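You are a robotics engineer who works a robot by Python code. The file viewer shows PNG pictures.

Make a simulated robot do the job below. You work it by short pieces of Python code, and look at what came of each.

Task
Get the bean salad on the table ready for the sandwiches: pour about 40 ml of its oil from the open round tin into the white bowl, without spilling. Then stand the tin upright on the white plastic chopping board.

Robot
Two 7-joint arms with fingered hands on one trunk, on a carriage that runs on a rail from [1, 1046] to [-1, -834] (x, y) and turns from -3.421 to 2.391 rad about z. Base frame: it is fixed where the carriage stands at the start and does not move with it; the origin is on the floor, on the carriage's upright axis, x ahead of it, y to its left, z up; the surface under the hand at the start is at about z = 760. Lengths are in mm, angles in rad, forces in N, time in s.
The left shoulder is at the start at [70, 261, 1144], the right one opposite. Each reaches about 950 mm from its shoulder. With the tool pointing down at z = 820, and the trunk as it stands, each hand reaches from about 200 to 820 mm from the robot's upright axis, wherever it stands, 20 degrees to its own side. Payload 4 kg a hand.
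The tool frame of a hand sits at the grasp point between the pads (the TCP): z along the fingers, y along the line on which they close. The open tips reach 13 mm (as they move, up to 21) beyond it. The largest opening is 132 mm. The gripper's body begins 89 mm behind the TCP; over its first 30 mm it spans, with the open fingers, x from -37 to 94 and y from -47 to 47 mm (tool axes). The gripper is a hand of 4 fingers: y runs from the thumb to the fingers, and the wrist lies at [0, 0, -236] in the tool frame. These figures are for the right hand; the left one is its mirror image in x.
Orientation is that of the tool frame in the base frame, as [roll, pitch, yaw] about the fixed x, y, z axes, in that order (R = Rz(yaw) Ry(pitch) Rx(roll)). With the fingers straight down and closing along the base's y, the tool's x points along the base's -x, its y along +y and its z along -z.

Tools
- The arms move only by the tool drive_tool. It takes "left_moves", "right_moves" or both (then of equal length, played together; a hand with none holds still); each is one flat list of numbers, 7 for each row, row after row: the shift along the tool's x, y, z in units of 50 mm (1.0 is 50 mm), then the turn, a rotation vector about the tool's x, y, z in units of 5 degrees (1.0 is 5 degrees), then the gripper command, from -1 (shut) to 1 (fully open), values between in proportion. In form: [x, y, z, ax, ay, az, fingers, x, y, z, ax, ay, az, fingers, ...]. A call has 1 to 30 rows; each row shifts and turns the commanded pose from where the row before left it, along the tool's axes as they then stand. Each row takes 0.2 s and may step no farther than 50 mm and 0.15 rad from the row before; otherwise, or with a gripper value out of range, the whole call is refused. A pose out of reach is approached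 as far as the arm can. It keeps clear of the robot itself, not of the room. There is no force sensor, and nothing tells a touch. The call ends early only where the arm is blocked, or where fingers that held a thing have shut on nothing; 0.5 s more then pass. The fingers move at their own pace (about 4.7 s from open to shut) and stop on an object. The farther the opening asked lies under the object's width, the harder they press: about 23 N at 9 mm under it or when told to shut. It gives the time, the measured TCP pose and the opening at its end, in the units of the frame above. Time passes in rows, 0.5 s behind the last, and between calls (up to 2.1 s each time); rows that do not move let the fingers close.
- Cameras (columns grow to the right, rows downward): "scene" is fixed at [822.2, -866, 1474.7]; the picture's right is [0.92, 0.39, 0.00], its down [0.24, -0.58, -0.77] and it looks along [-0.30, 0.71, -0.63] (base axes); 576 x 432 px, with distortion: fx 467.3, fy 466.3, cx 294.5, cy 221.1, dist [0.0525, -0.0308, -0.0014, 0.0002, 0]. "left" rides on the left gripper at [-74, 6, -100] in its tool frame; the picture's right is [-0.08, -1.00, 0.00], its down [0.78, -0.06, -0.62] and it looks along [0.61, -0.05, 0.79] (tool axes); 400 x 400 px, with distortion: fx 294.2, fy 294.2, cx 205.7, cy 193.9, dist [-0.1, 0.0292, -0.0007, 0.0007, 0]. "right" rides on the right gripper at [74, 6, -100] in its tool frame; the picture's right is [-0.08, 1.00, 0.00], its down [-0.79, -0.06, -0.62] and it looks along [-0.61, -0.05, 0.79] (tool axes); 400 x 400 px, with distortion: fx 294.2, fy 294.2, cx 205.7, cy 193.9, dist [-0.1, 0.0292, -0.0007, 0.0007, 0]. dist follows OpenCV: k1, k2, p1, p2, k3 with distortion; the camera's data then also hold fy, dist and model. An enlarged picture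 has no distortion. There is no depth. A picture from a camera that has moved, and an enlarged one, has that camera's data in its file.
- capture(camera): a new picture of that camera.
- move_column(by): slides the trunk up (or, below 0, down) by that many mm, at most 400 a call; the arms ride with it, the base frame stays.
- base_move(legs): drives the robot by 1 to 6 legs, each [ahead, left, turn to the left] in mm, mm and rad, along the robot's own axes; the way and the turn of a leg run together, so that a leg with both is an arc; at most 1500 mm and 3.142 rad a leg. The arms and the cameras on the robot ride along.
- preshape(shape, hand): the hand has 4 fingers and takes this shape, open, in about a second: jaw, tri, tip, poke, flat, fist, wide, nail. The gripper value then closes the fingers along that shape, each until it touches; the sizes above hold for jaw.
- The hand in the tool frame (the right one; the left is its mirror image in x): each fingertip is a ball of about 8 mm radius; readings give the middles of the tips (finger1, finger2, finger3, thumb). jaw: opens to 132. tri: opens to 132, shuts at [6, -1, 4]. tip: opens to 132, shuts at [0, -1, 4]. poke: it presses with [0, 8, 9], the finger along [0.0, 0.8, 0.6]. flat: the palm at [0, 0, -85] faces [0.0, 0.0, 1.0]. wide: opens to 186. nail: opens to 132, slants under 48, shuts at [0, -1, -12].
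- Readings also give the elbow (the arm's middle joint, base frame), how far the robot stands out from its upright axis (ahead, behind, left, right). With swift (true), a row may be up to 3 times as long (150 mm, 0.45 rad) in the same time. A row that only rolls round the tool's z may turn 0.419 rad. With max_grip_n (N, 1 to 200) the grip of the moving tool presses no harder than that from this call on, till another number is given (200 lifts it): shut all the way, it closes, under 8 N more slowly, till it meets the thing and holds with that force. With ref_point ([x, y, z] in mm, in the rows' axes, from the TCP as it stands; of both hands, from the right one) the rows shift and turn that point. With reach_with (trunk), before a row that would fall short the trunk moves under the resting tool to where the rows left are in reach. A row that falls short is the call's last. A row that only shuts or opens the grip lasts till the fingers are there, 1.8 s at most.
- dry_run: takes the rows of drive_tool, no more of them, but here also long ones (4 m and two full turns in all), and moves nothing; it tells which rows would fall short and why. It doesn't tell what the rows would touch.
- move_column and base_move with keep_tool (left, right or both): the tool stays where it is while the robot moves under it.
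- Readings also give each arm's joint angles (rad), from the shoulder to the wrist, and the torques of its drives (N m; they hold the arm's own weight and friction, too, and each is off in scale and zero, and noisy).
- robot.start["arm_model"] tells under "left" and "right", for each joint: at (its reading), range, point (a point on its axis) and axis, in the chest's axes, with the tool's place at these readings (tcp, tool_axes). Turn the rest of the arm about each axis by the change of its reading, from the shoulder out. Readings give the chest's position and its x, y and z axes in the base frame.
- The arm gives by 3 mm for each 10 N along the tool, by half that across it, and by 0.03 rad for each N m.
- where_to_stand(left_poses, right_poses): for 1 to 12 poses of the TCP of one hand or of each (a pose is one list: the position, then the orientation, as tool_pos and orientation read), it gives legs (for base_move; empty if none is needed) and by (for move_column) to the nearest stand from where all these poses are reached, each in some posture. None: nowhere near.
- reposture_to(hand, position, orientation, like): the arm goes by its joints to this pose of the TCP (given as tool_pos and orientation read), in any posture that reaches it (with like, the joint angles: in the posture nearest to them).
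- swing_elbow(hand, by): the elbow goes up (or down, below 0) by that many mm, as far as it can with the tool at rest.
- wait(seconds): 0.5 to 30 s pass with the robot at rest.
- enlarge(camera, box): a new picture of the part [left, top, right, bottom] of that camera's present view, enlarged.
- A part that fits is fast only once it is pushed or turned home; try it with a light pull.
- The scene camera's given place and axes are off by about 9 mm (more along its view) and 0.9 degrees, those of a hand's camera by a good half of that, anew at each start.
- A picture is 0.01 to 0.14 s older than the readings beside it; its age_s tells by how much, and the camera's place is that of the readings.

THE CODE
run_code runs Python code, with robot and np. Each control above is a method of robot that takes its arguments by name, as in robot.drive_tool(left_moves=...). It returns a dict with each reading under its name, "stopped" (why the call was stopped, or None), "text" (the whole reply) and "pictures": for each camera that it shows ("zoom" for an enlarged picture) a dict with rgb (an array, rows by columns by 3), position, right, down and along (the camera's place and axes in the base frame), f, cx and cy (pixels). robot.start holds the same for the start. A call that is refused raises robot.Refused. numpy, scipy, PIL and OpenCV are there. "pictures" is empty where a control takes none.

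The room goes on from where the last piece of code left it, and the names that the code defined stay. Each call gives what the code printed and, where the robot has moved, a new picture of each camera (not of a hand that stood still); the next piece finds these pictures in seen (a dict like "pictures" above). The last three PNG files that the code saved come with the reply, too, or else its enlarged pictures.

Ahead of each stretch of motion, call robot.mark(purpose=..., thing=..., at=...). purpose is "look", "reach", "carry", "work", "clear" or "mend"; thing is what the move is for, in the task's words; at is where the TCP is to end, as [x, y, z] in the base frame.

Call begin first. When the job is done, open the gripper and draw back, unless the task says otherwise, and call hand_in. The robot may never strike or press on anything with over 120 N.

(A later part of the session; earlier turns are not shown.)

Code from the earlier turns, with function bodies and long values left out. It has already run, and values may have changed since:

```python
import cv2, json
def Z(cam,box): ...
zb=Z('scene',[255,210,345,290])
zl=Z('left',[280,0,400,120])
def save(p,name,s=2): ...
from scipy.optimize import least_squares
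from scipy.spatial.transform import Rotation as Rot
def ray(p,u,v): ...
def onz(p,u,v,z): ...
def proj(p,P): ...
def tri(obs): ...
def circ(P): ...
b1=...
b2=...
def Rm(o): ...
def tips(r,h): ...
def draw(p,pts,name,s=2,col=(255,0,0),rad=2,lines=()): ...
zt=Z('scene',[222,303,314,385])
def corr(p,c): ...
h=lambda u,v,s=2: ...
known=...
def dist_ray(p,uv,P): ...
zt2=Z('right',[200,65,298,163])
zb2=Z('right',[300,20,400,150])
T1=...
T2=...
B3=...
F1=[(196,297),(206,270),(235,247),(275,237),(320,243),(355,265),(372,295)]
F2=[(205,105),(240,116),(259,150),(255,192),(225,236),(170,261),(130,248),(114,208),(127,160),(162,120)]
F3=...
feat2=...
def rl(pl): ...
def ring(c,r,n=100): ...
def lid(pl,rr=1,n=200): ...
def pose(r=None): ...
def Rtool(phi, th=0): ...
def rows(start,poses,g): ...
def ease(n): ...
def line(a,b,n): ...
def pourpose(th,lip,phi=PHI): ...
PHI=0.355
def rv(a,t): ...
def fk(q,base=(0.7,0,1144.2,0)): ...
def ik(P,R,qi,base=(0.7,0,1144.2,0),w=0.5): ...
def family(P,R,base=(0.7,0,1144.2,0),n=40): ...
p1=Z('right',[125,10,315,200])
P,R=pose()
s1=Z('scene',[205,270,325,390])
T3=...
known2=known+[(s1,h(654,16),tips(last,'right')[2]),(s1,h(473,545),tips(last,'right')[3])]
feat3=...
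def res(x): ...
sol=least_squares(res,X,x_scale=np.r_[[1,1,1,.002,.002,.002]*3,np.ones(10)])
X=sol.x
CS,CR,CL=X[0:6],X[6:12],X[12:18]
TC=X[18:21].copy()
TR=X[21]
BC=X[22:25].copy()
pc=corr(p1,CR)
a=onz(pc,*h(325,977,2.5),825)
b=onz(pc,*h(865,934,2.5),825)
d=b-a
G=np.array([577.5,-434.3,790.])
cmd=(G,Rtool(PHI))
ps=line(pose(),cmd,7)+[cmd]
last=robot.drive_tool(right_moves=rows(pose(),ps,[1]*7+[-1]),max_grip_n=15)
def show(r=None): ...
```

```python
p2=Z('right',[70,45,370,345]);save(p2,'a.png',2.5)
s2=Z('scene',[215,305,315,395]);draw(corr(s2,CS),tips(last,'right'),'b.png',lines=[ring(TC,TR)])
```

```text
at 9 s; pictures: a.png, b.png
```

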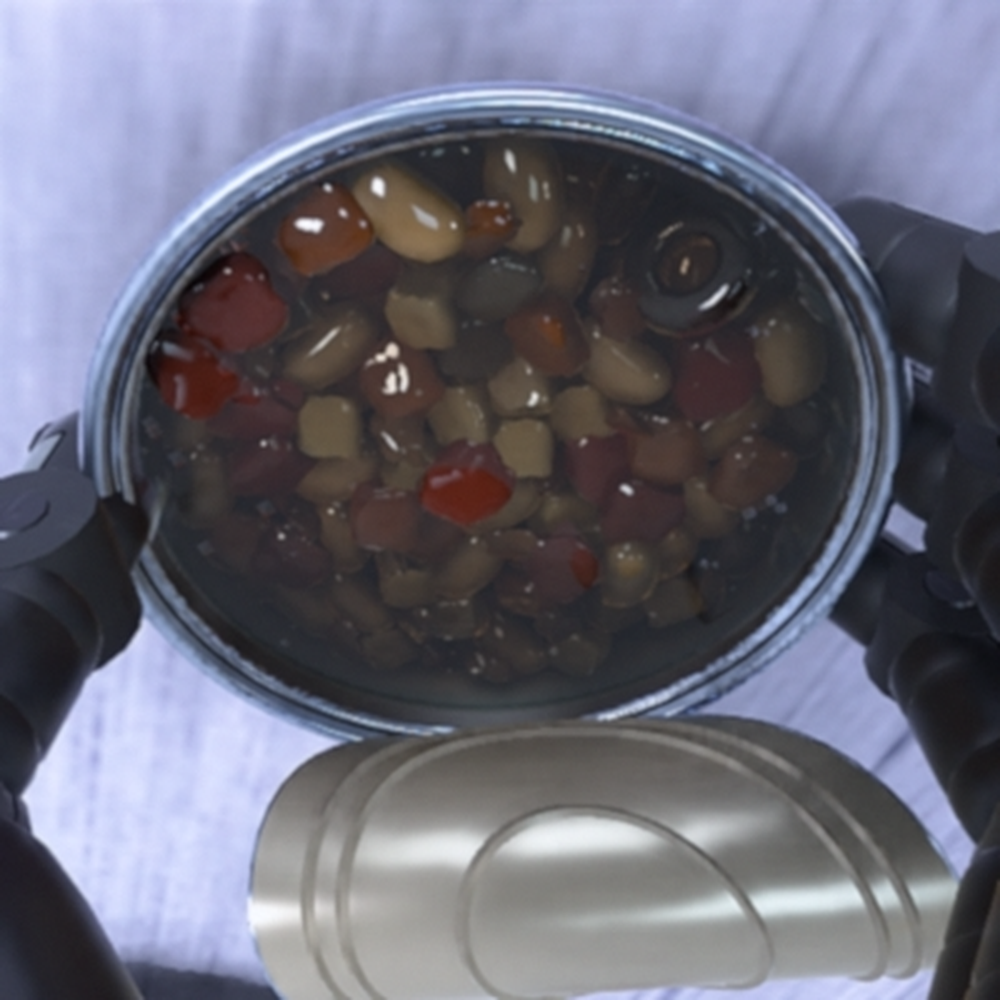

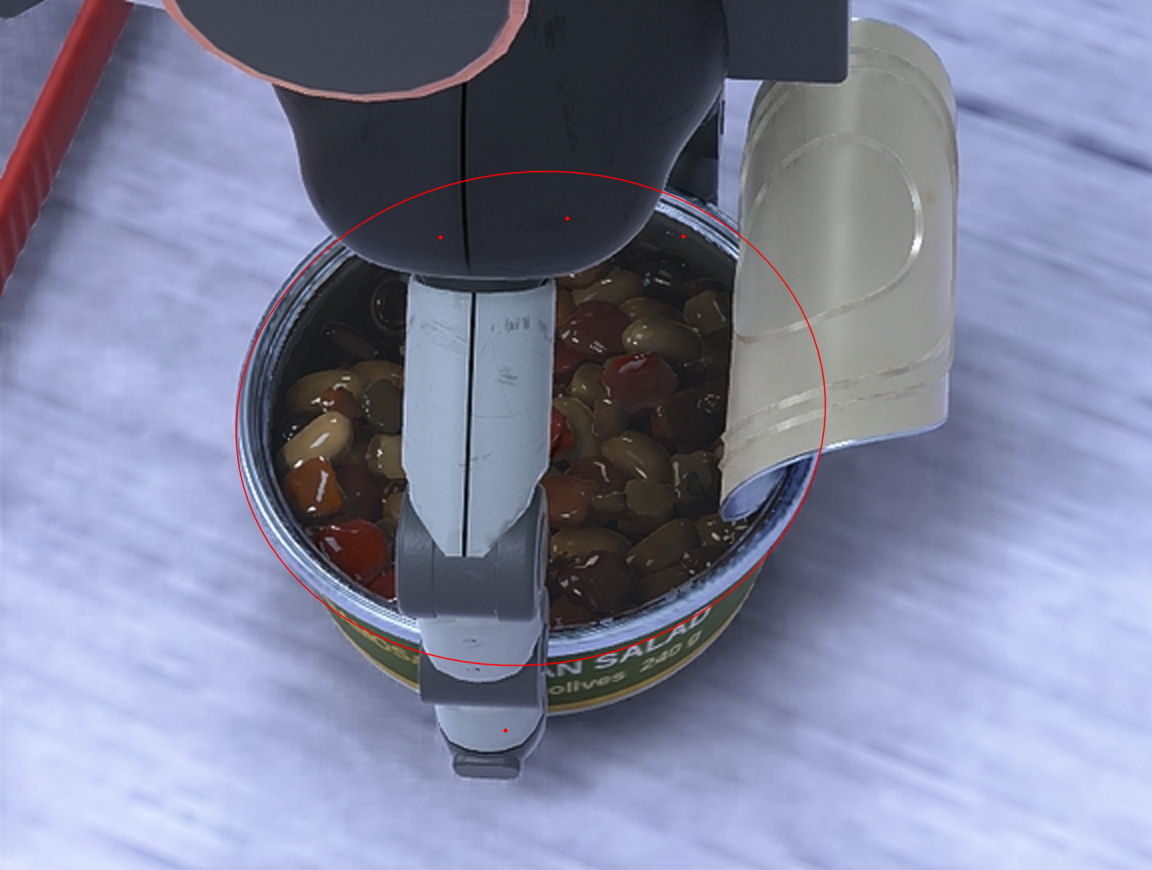

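```python
def fitrim(sets,x0):
    def f(x):
        n=Rot.from_rotvec([x[3],x[4],0]).apply([0,0,1]);r=[]
        for p,pts in sets:
            for q in pts:
                o,d=ray(p,*q);Pq=o+d*((x[:3]-o)@n)/(d@n);r.append(np.linalg.norm(Pq-x[:3])-TR)
        return r
    s=least_squares(f,x0,x_scale=[1,1,1,.02,.02]);return s.x[:3],Rot.from_rotvec([s.x[3],s.x[4],0]).apply([0,0,1]),np.std(s.fun)
T4=[h(*q,2.5) for q in [(510,80),(650,97),(770,155),(860,250),(903,390),(885,520),(825,620),(740,685),(670,715),(370,738),(260,710),(170,640),(82,460),(92,340),(160,230),(270,143),(390,95)]]
T5=[h(*q) for q in [(239,425),(252,345),(290,278),(335,235),(670,188),(738,236),(820,460),(795,520),(740,580),(660,625),(580,643),(410,628),(340,595),(280,540),(248,480)]]
print(fitrim([(corr(p2,CR),T4)],np.r_[TC,0,0]),fitrim([(p2,T4)],np.r_[TC,0,0]))
print(fitrim([(corr(s2,CS),T5)],np.r_[TC,0,0]),fitrim([(corr(zt,CS),T1)],np.r_[TC,0,0]))
print(fitrim([(corr(s2,CS),T5),(corr(p2,CR),T4)],np.r_[TC,0,0]))
p3=Z('right',[70,45,370,345]);save(p3,'a.png',2)
r=robot.capture(camera='right');print(r['text'])
```

```text
(array([ 577.724, -432.12 ,  798.804]), array([0.007, 0.009, 1.   ]), np.float64(0.5858302724698585)) (array([ 576.142, -426.854,  793.386]), array([-0.002,  0.01 ,  1.   ]), np.float64(0.5858304623862725))
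(array([ 579.201, -434.726,  801.42 ]), array([0.02 , 0.046, 0.999]), np.float64(0.4147927566687817)) (array([ 580.369, -438.442,  804.15 ]), array([-0.005,  0.014,  1.   ]), np.float64(0.14266660422261415))
(array([ 577.971, -432.401,  798.597]), array([0.01, 0.01, 1.  ]), np.float64(0.7072464738205866))
taken
at 9 s; pictures: a.png
```

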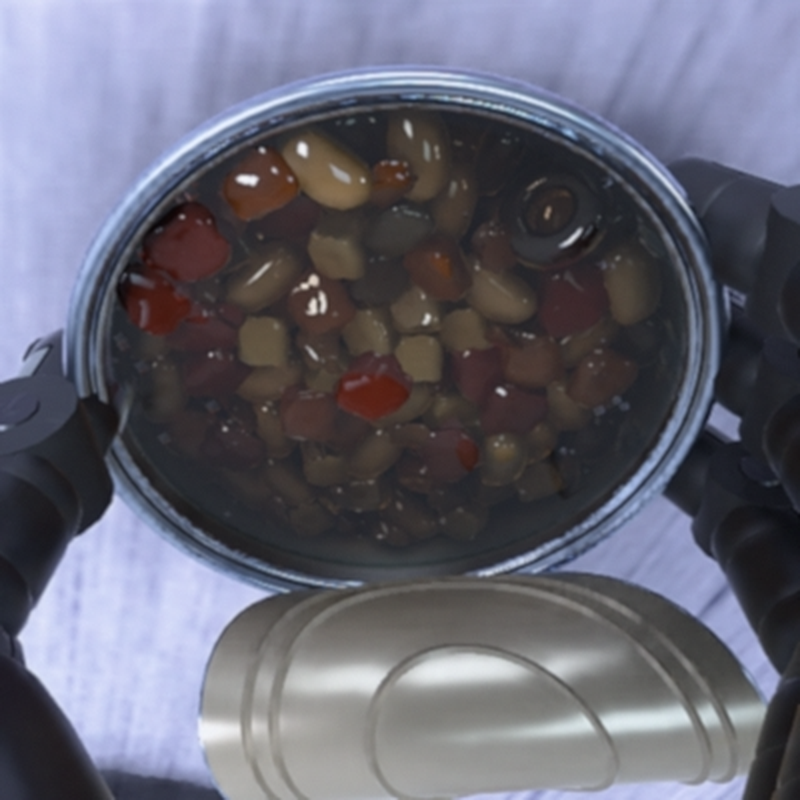

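```python
LIP=np.array([52,1,-9.])
eu=np.array([np.cos(PHI),np.sin(PHI),0]);ew=np.array([-np.sin(PHI),np.cos(PHI),0])
over=pourpose(0,np.r_[BC[:2],882],PHI)
robot.mark(purpose='carry',thing='open round tin',at=[float(v) for v in over[0]])
up=(G+[2,20,88],Rtool(PHI))
ps=[(G+np.array([2*s*s,20*s*s,88*s]),Rtool(PHI)) for s in ease(8)]
last=robot.drive_tool(right_moves=rows(cmd,ps,-1));cmd=ps[-1];show()
p3=Z('right',[70,45,370,345]);save(p3,'a.png',2.5)
```

```text
stopped None
time 10.7
right_tool_pos [578.8, -414.3, 876.4]
right_orientation [-3.141, 0.0, -2.783]
right_finger_gap 83.4
right_fingertips [[23.4, 46.9, 5.6], [-0.2, 51.7, 5.1], [-22.4, 47.4, 5.0], [0.4, -57.2, 3.6]]
right_joint angles [1.499, 1.04, -1.546, 1.417, -1.6, 1.529, 1.59]
right_joint torques [14.55, 0.18, 12.34, 1.65, 1.41, 0.28, 0.01]
chest position [0.7, 0.1, 1143.1]
at 11 s; pictures: scene, right, a.png
```

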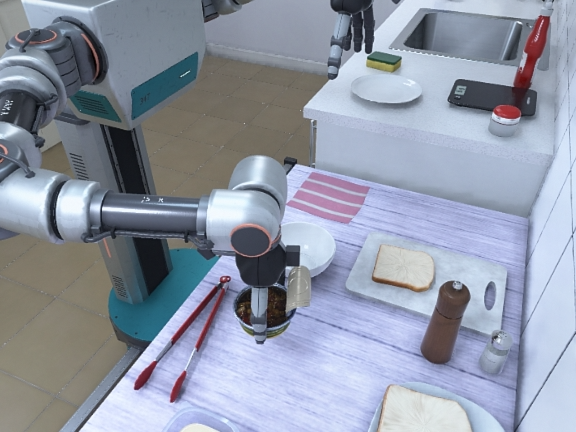

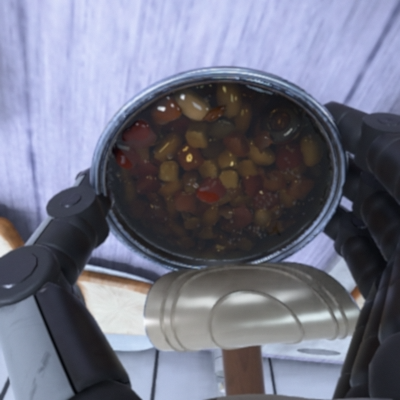

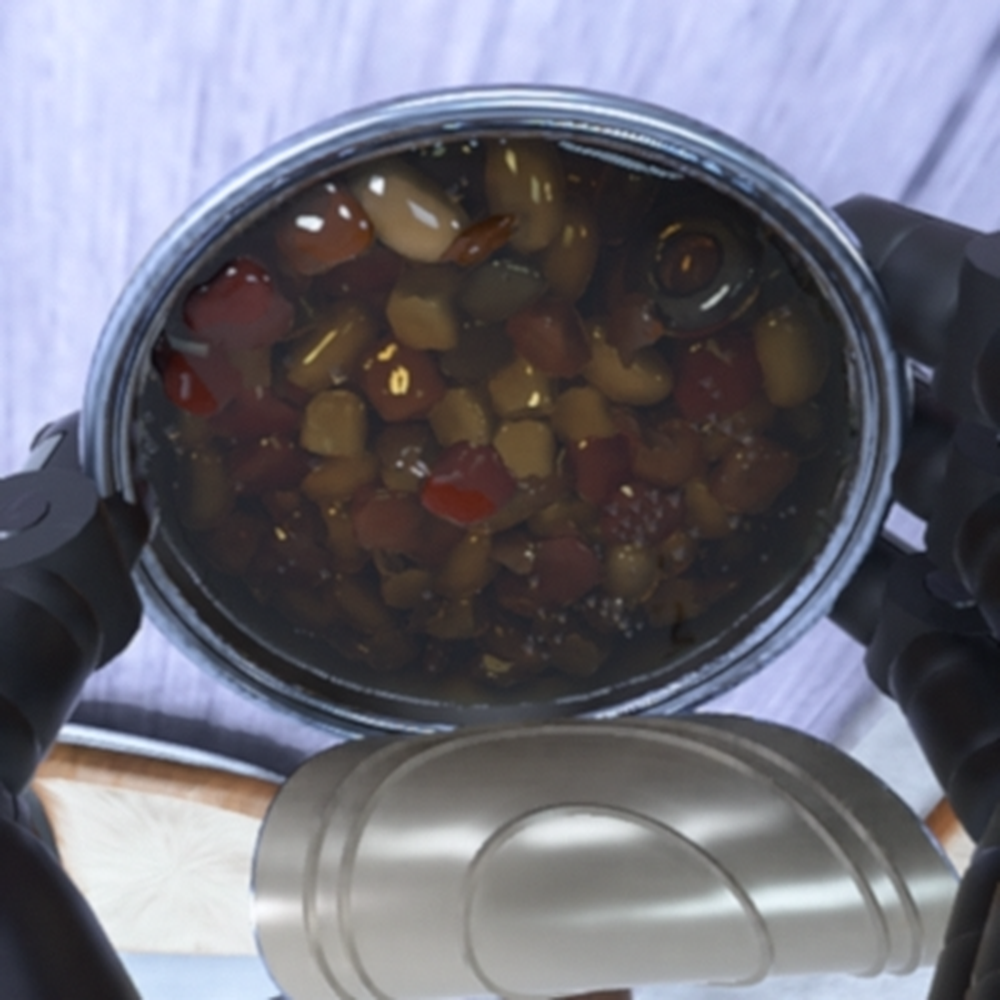

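```python
def lipat(th): return np.r_[BC[:2],np.interp(np.degrees(th),[0,15,30,45],[880,868,857,850])]+2*eu
over=pourpose(0,lipat(0),PHI)
robot.mark(purpose='carry',thing='open round tin',at=[float(v) for v in over[0]])
ps=line(cmd,over,15)
last=robot.drive_tool(right_moves=rows(cmd,ps,-1));cmd=ps[-1];show()
def look():
    global sb,lb,rb
    sb=Z('scene',[256,212,352,284]);lb=Z('left',[290,5,390,105]);rb=Z('right',[60,0,380,320])
    save(sb,'a.png',2);save(lb,'b.png',2);save(rb,'c.png',2)
look();sb0,lb0=sb,lb
```

```text
stopped None
time 14.1
right_tool_pos [601.0, -177.8, 869.9]
right_orientation [-3.141, -0.002, -2.783]
right_finger_gap 83.4
right_fingertips [[23.4, 46.9, 5.6], [-0.2, 51.7, 5.1], [-22.4, 47.4, 5.0], [0.4, -57.2, 3.6]]
right_joint angles [1.501, 0.581, -1.562, 1.388, -1.621, 1.532, 2.019]
right_joint torques [17.78, 0.33, 12.25, 2.74, 1.38, 0.15, 0.07]
chest position [0.7, 0.3, 1142.8]
at 14 s; pictures: scene, right, a.png, b.png, c.png
```

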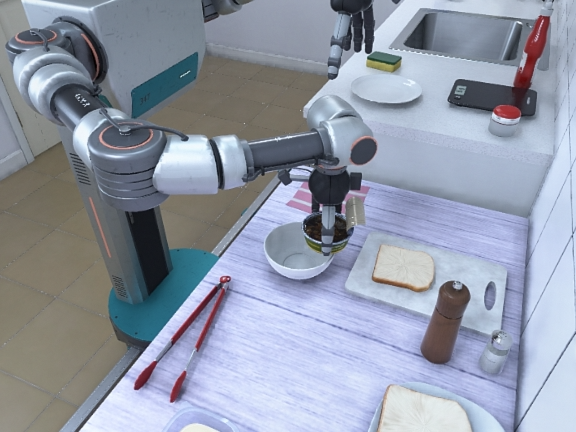

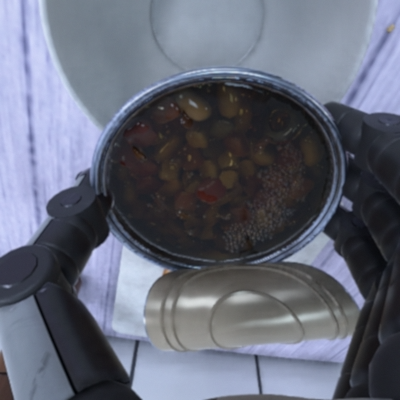

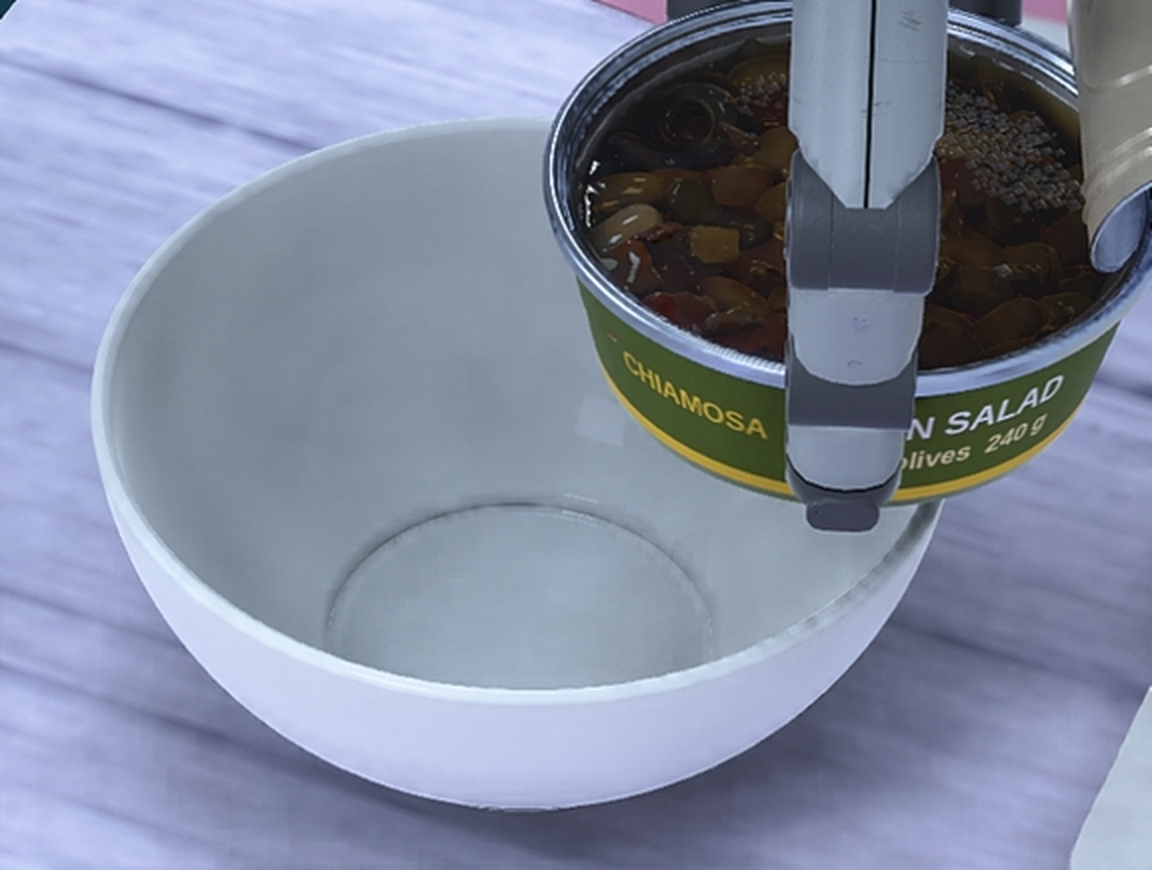

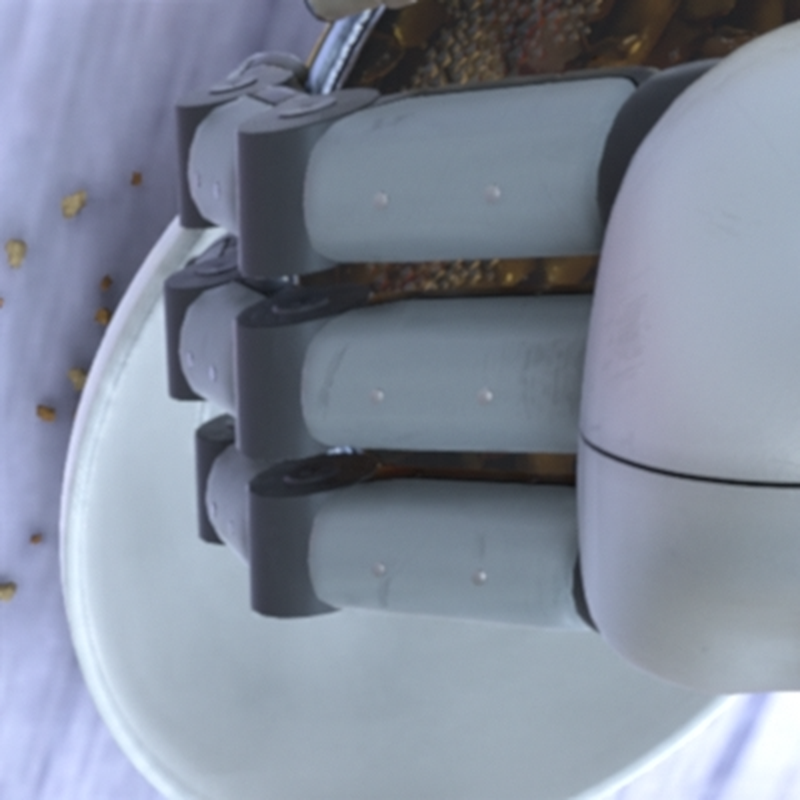

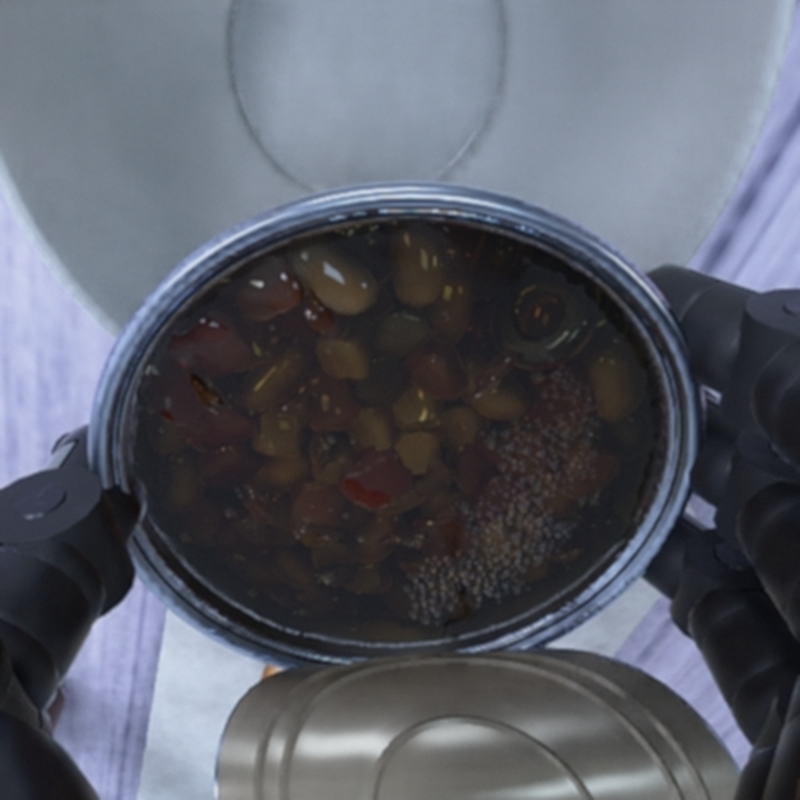

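```python
TH=0.
def tilt(deg,n,hold=0):
    global TH,cmd,last
    t1_=np.radians(deg)
    ps=[pourpose(TH+(t1_-TH)*s,lipat(TH+(t1_-TH)*s),PHI) for s in ease(n)]
    ps+= [ps[-1]]*hold
    last=robot.drive_tool(right_moves=rows(cmd,ps,-1));cmd=ps[-1];TH=t1_
    print(last['stopped'],last['time'],last['right_tool_pos'],np.degrees(last['right_orientation']),last['right_finger_gap'])
robot.mark(purpose='work',thing='oil from the tin into the white bowl',at=[float(v) for v in pourpose(.35,lipat(.35),PHI)[0]])
tilt(10,8,1);look()
```

```text
None 16.1 [602.1, -176.7, 871.2] [ 179.737    9.798 -159.454] 83.4
at 16 s; pictures: scene, right, a.png, b.png, c.png
```

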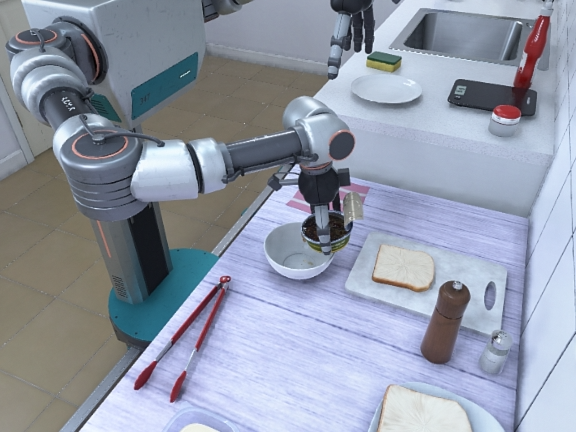

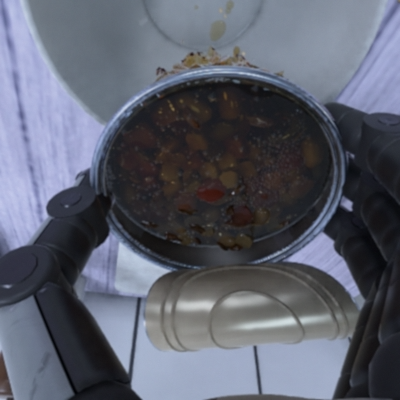

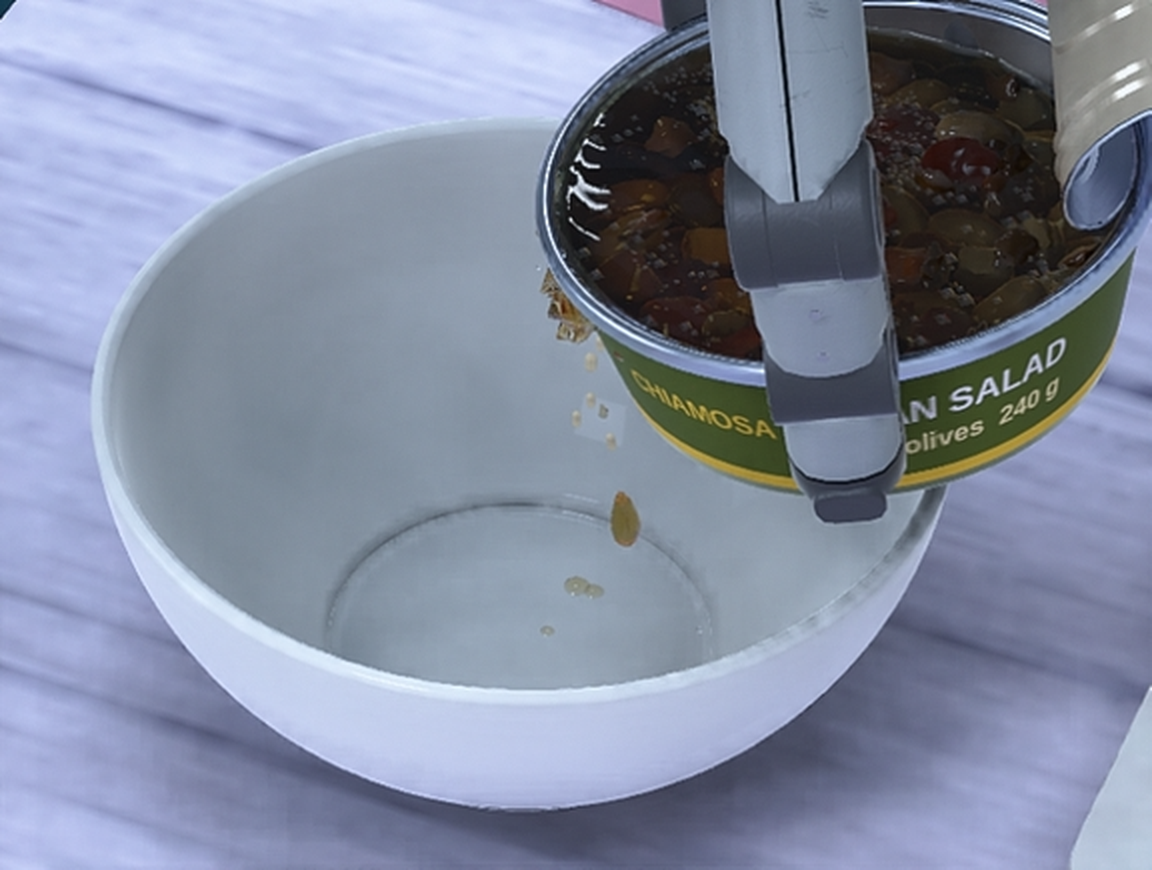

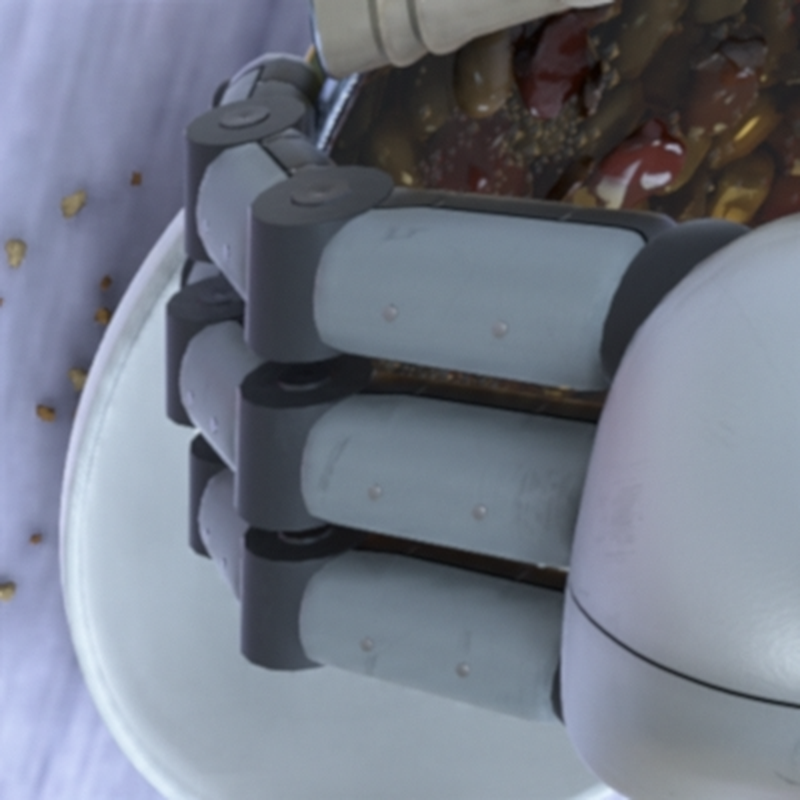

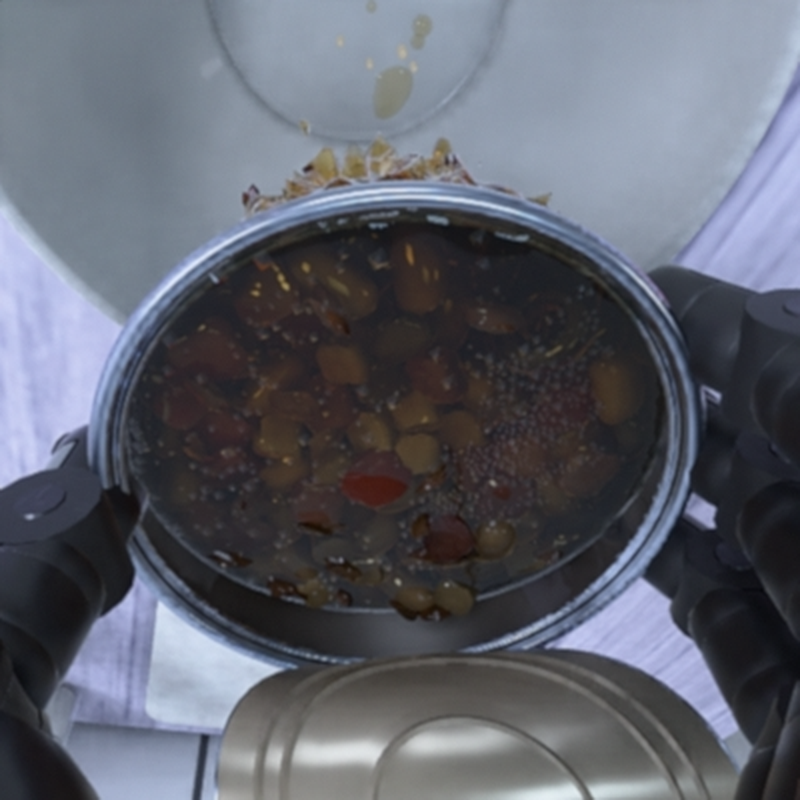

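```python
def look():
    global sb,rb
    sb=Z('scene',[256,212,352,284]);rb=Z('right',[60,0,380,320])
    save(sb,'a.png',2);save(rb,'c.png',2)
look();save(sb,'b.png',1.5)
tilt(14,4,4);look()
```

```text
None 21.1 [602.0, -177.2, 871.5] [-179.909   13.808 -159.34 ] 83.4
at 21 s; pictures: scene, right, b.png, a.png, c.png
```

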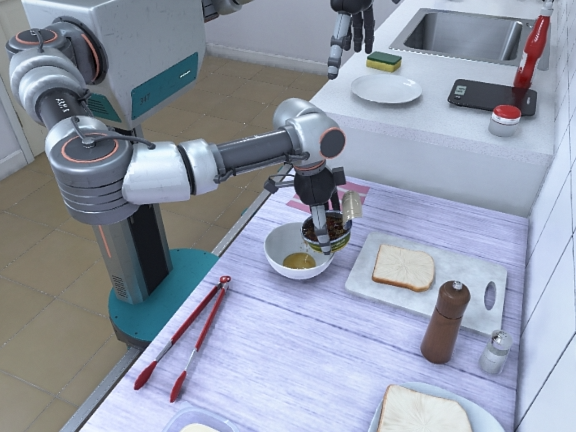

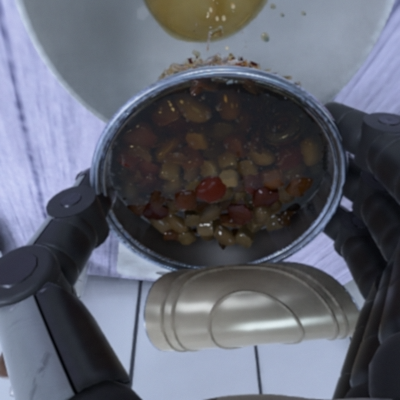

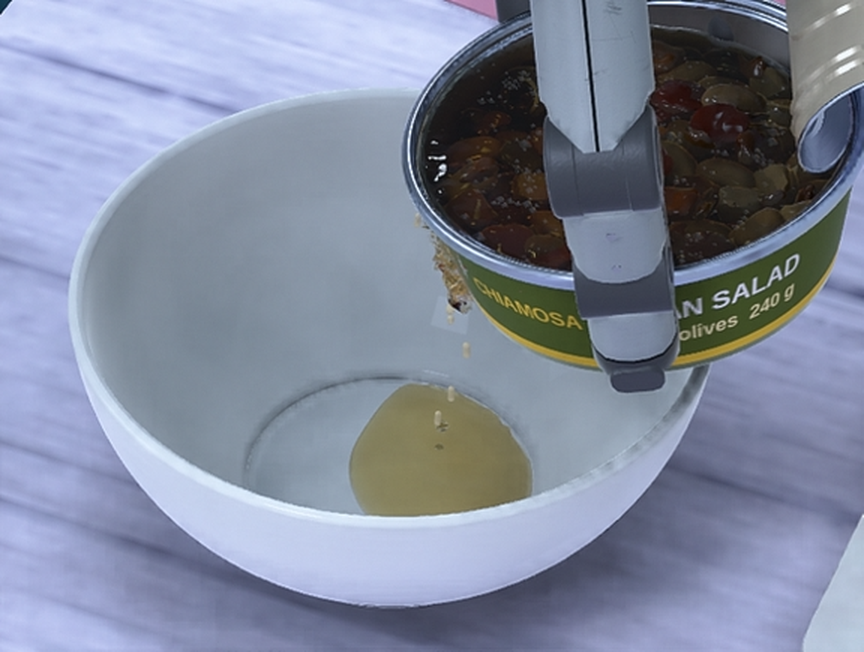

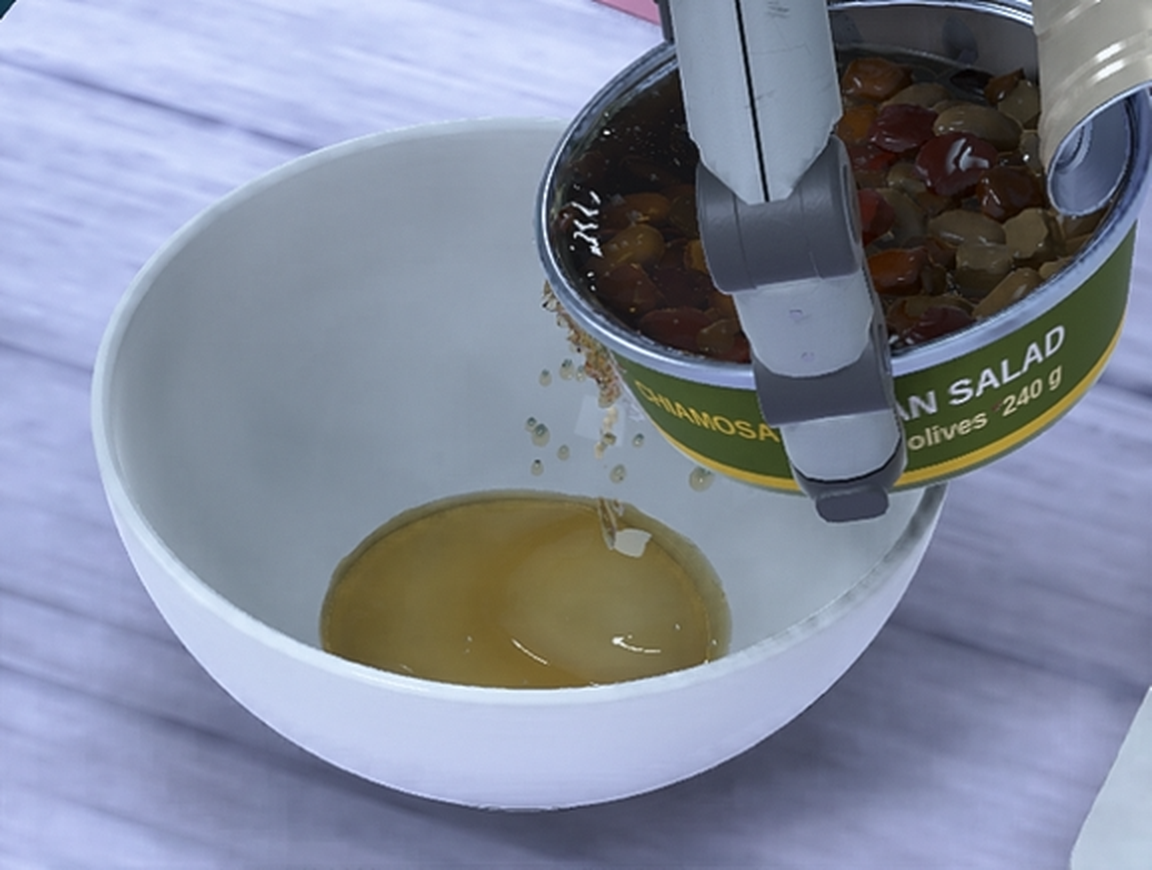

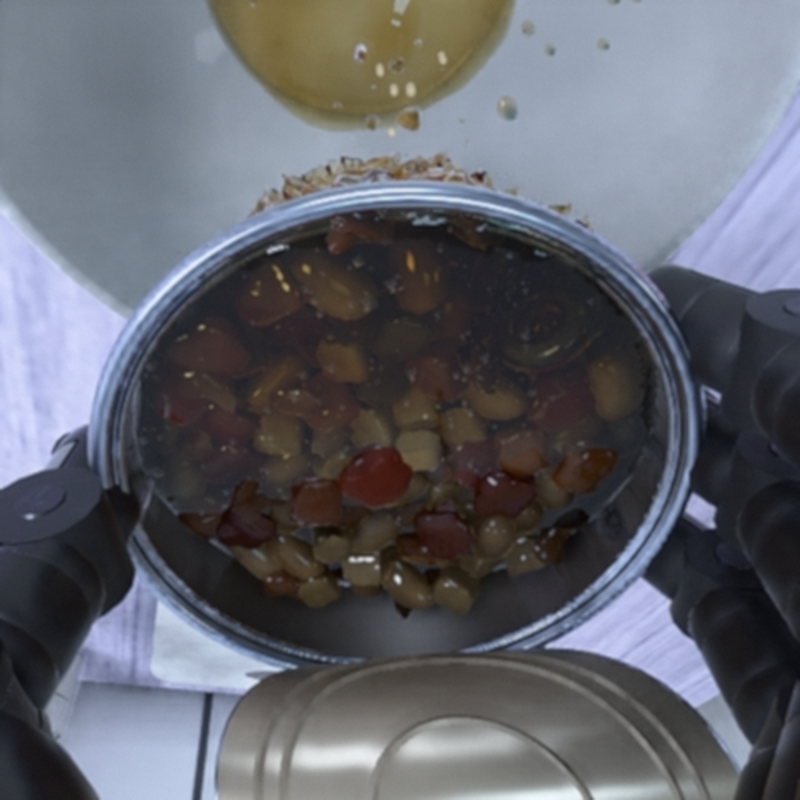

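```python
look()
F0=[h(*q) for q in [(329,630),(338,585),(375,545),(430,517),(510,502),(590,511),(655,541),(700,590),(713,635)]]
ZF=770.1
fc,fr,sd=circ([onz(corr(sb0,CS),*q,ZF) for q in F0]);print('floor ring',fc,fr,sd)
# inner profile: floor ring, then the outer outline less a 3.7 mm wall
PZ=np.array([770.1,775,780,786,792,800,810,827]);PR=np.array([34.5,41.8,47.5,53,57.6,62.6,67,71])
def vol(z,zf=768.8):
    zz=np.linspace(zf,z,200);return np.trapezoid(np.pi*np.interp(zz,PZ,PR)**2,zz)/1000
def edge(p):
    im=cv2.GaussianBlur(p['rgb'].astype(np.float32),(0,0),0.8)
    m=((im[...,0]-im[...,2])>-2).astype(np.uint8)
    m=cv2.morphologyEx(m,cv2.MORPH_OPEN,np.ones((7,7),np.uint8))
    n,lab=cv2.connectedComponents(m);c=proj(corr(p,CS),np.r_[fc,772]-15*eu)[0].astype(int)
    m=(lab==lab[c[1],c[0]]).astype(np.uint8)
    ct=max(cv2.findContours(m,cv2.RETR_EXTERNAL,cv2.CHAIN_APPROX_NONE)[0],key=len)[:,0,:].astype(float)
    pc=corr(p,CS)
    return np.array([q for q in ct if np.linalg.norm(onz(pc,*q,BC[2])[:2]-BC[:2])<68])
def measure(p):
    pc=corr(p,CS);E=edge(p)
    zs=np.arange(769,795,0.05);out=[]
    for q in E:
        o,d=ray(pc,*q);Pq=o+np.outer((zs-o[2])/d[2],d);r=np.linalg.norm(Pq[:,:2]-fc,axis=1)
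        i=np.argmax(r<np.interp(zs,PZ,PR));v=Pq[i]-np.r_[fc,0]
        out.append((np.degrees(np.arctan2(v@eu,v@ew)),zs[i],r[i]))
    out=np.array(out)
    for a in range(-120,120,30):
        k=(out[:,0]>=a)&(out[:,0]<a+30)
        if k.sum()>3: print(a,np.median(out[k,1:],0).round(1),end='; ')
    z=np.median(out[:,1])
    s=least_squares(lambda x:[np.linalg.norm(onz(pc,*q,x[0])[:2]-fc)-x[1] for q in E[::3]],[z,40],loss='soft_l1',f_scale=.3)
    print('\nlevel',z,'vol',vol(z),'free fit z,r',s.x)
    draw(pc,[],'b.png',lines=[ring(np.r_[fc,z],np.interp(z,PZ,PR))])
measure(sb)
```

```text
floor ring [ 551.483 -195.845] 34.417105354687685 0.21616163598258306
-120 [771.3  36.3]; -90 [771.6  36.7]; -60 [771.7  36.8]; -30 [771.7  36.9]; 0 [771.9  37.2]; 30 [771.7  36.9]; 60 [771.6  36.8]; 
level 771.7499999999975 vol 11.480932709901815 free fit z,r [772.401  36.489]
at 23 s; pictures: a.png, c.png, b.png
```

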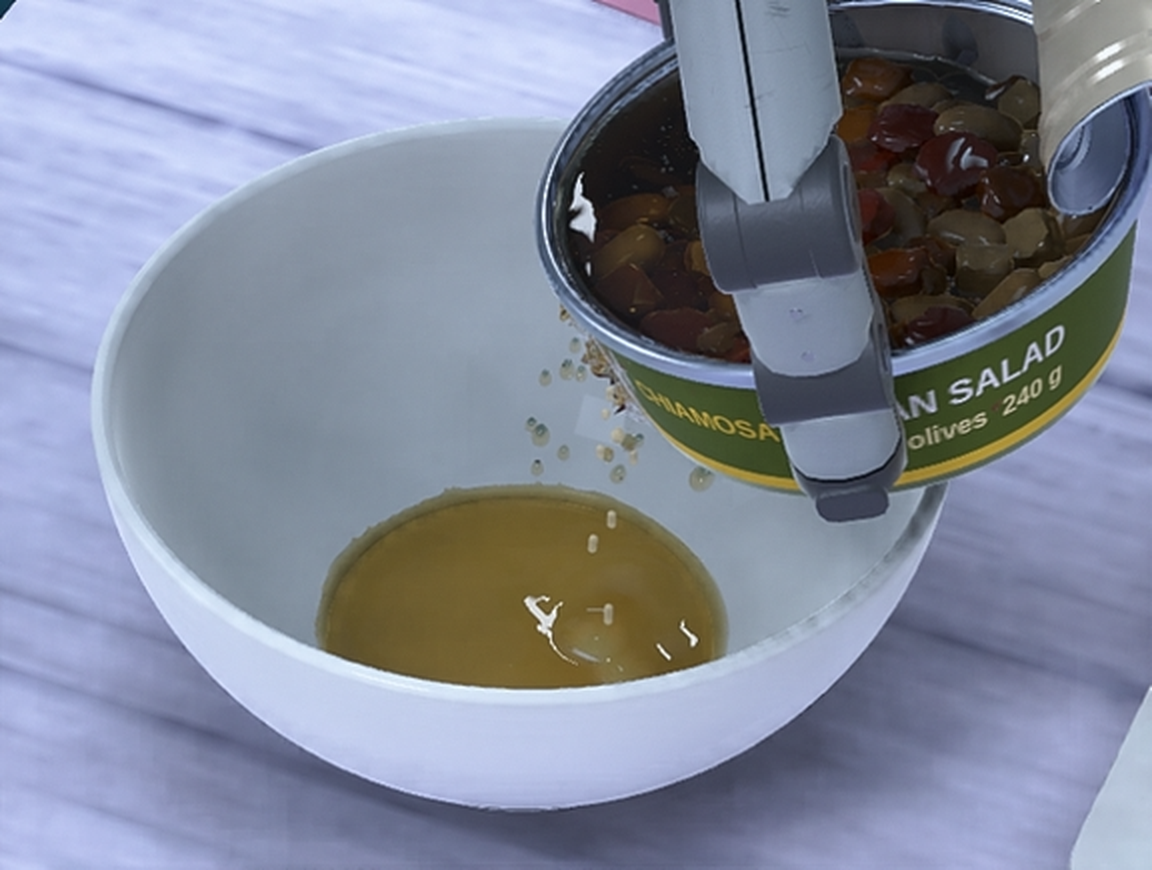

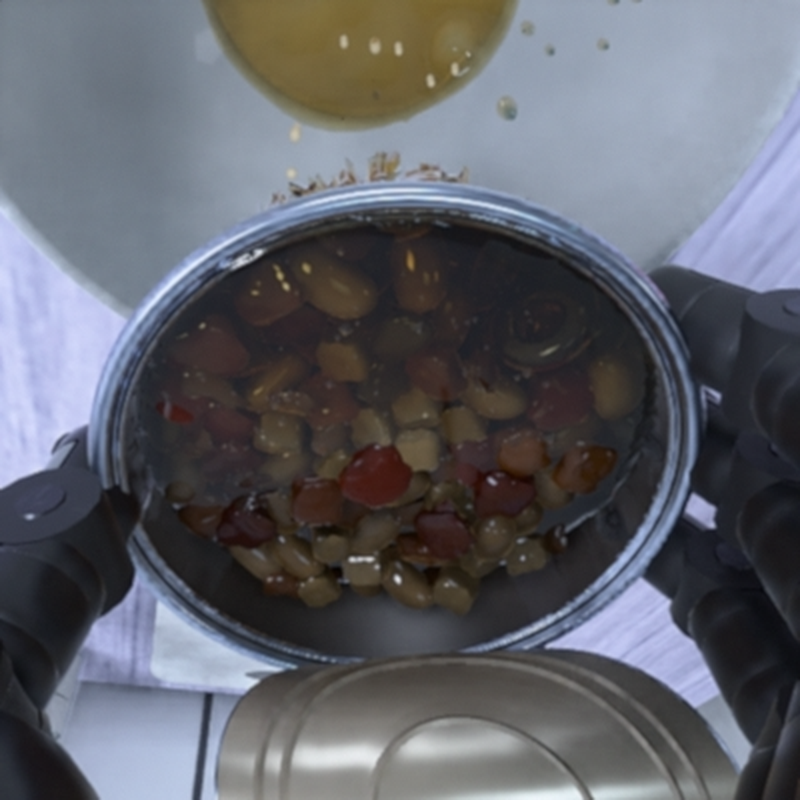

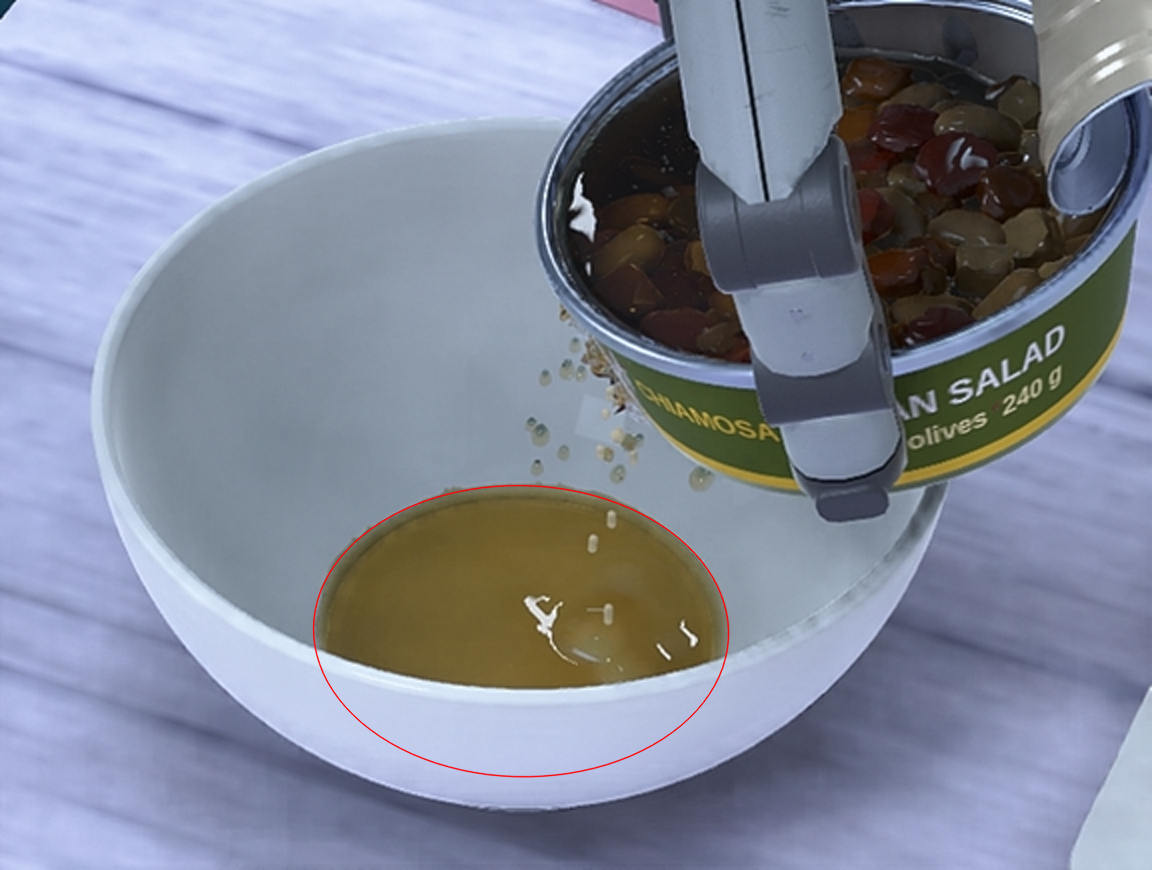

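```python
hist={14:(sb,rb)}
tilt(19,5,4);look();measure(sb)
```

```text
None 27.3 [601.3, -176.9, 872.8] [ 179.851   19.022 -159.511] 83.4
-120 [774.9  41.6]; -90 [775.3  42.2]; -60 [775.6  42.4]; -30 [775.8  42.7]; 0 [776.6  43.6]; 30 [775.8  42.7]; 60 [775.7  42.6]; 
level 775.7499999999939 vol 31.535562048214015 free fit z,r [776.561  42.02 ]
at 27 s; pictures: scene, right, a.png, c.png, b.png
```

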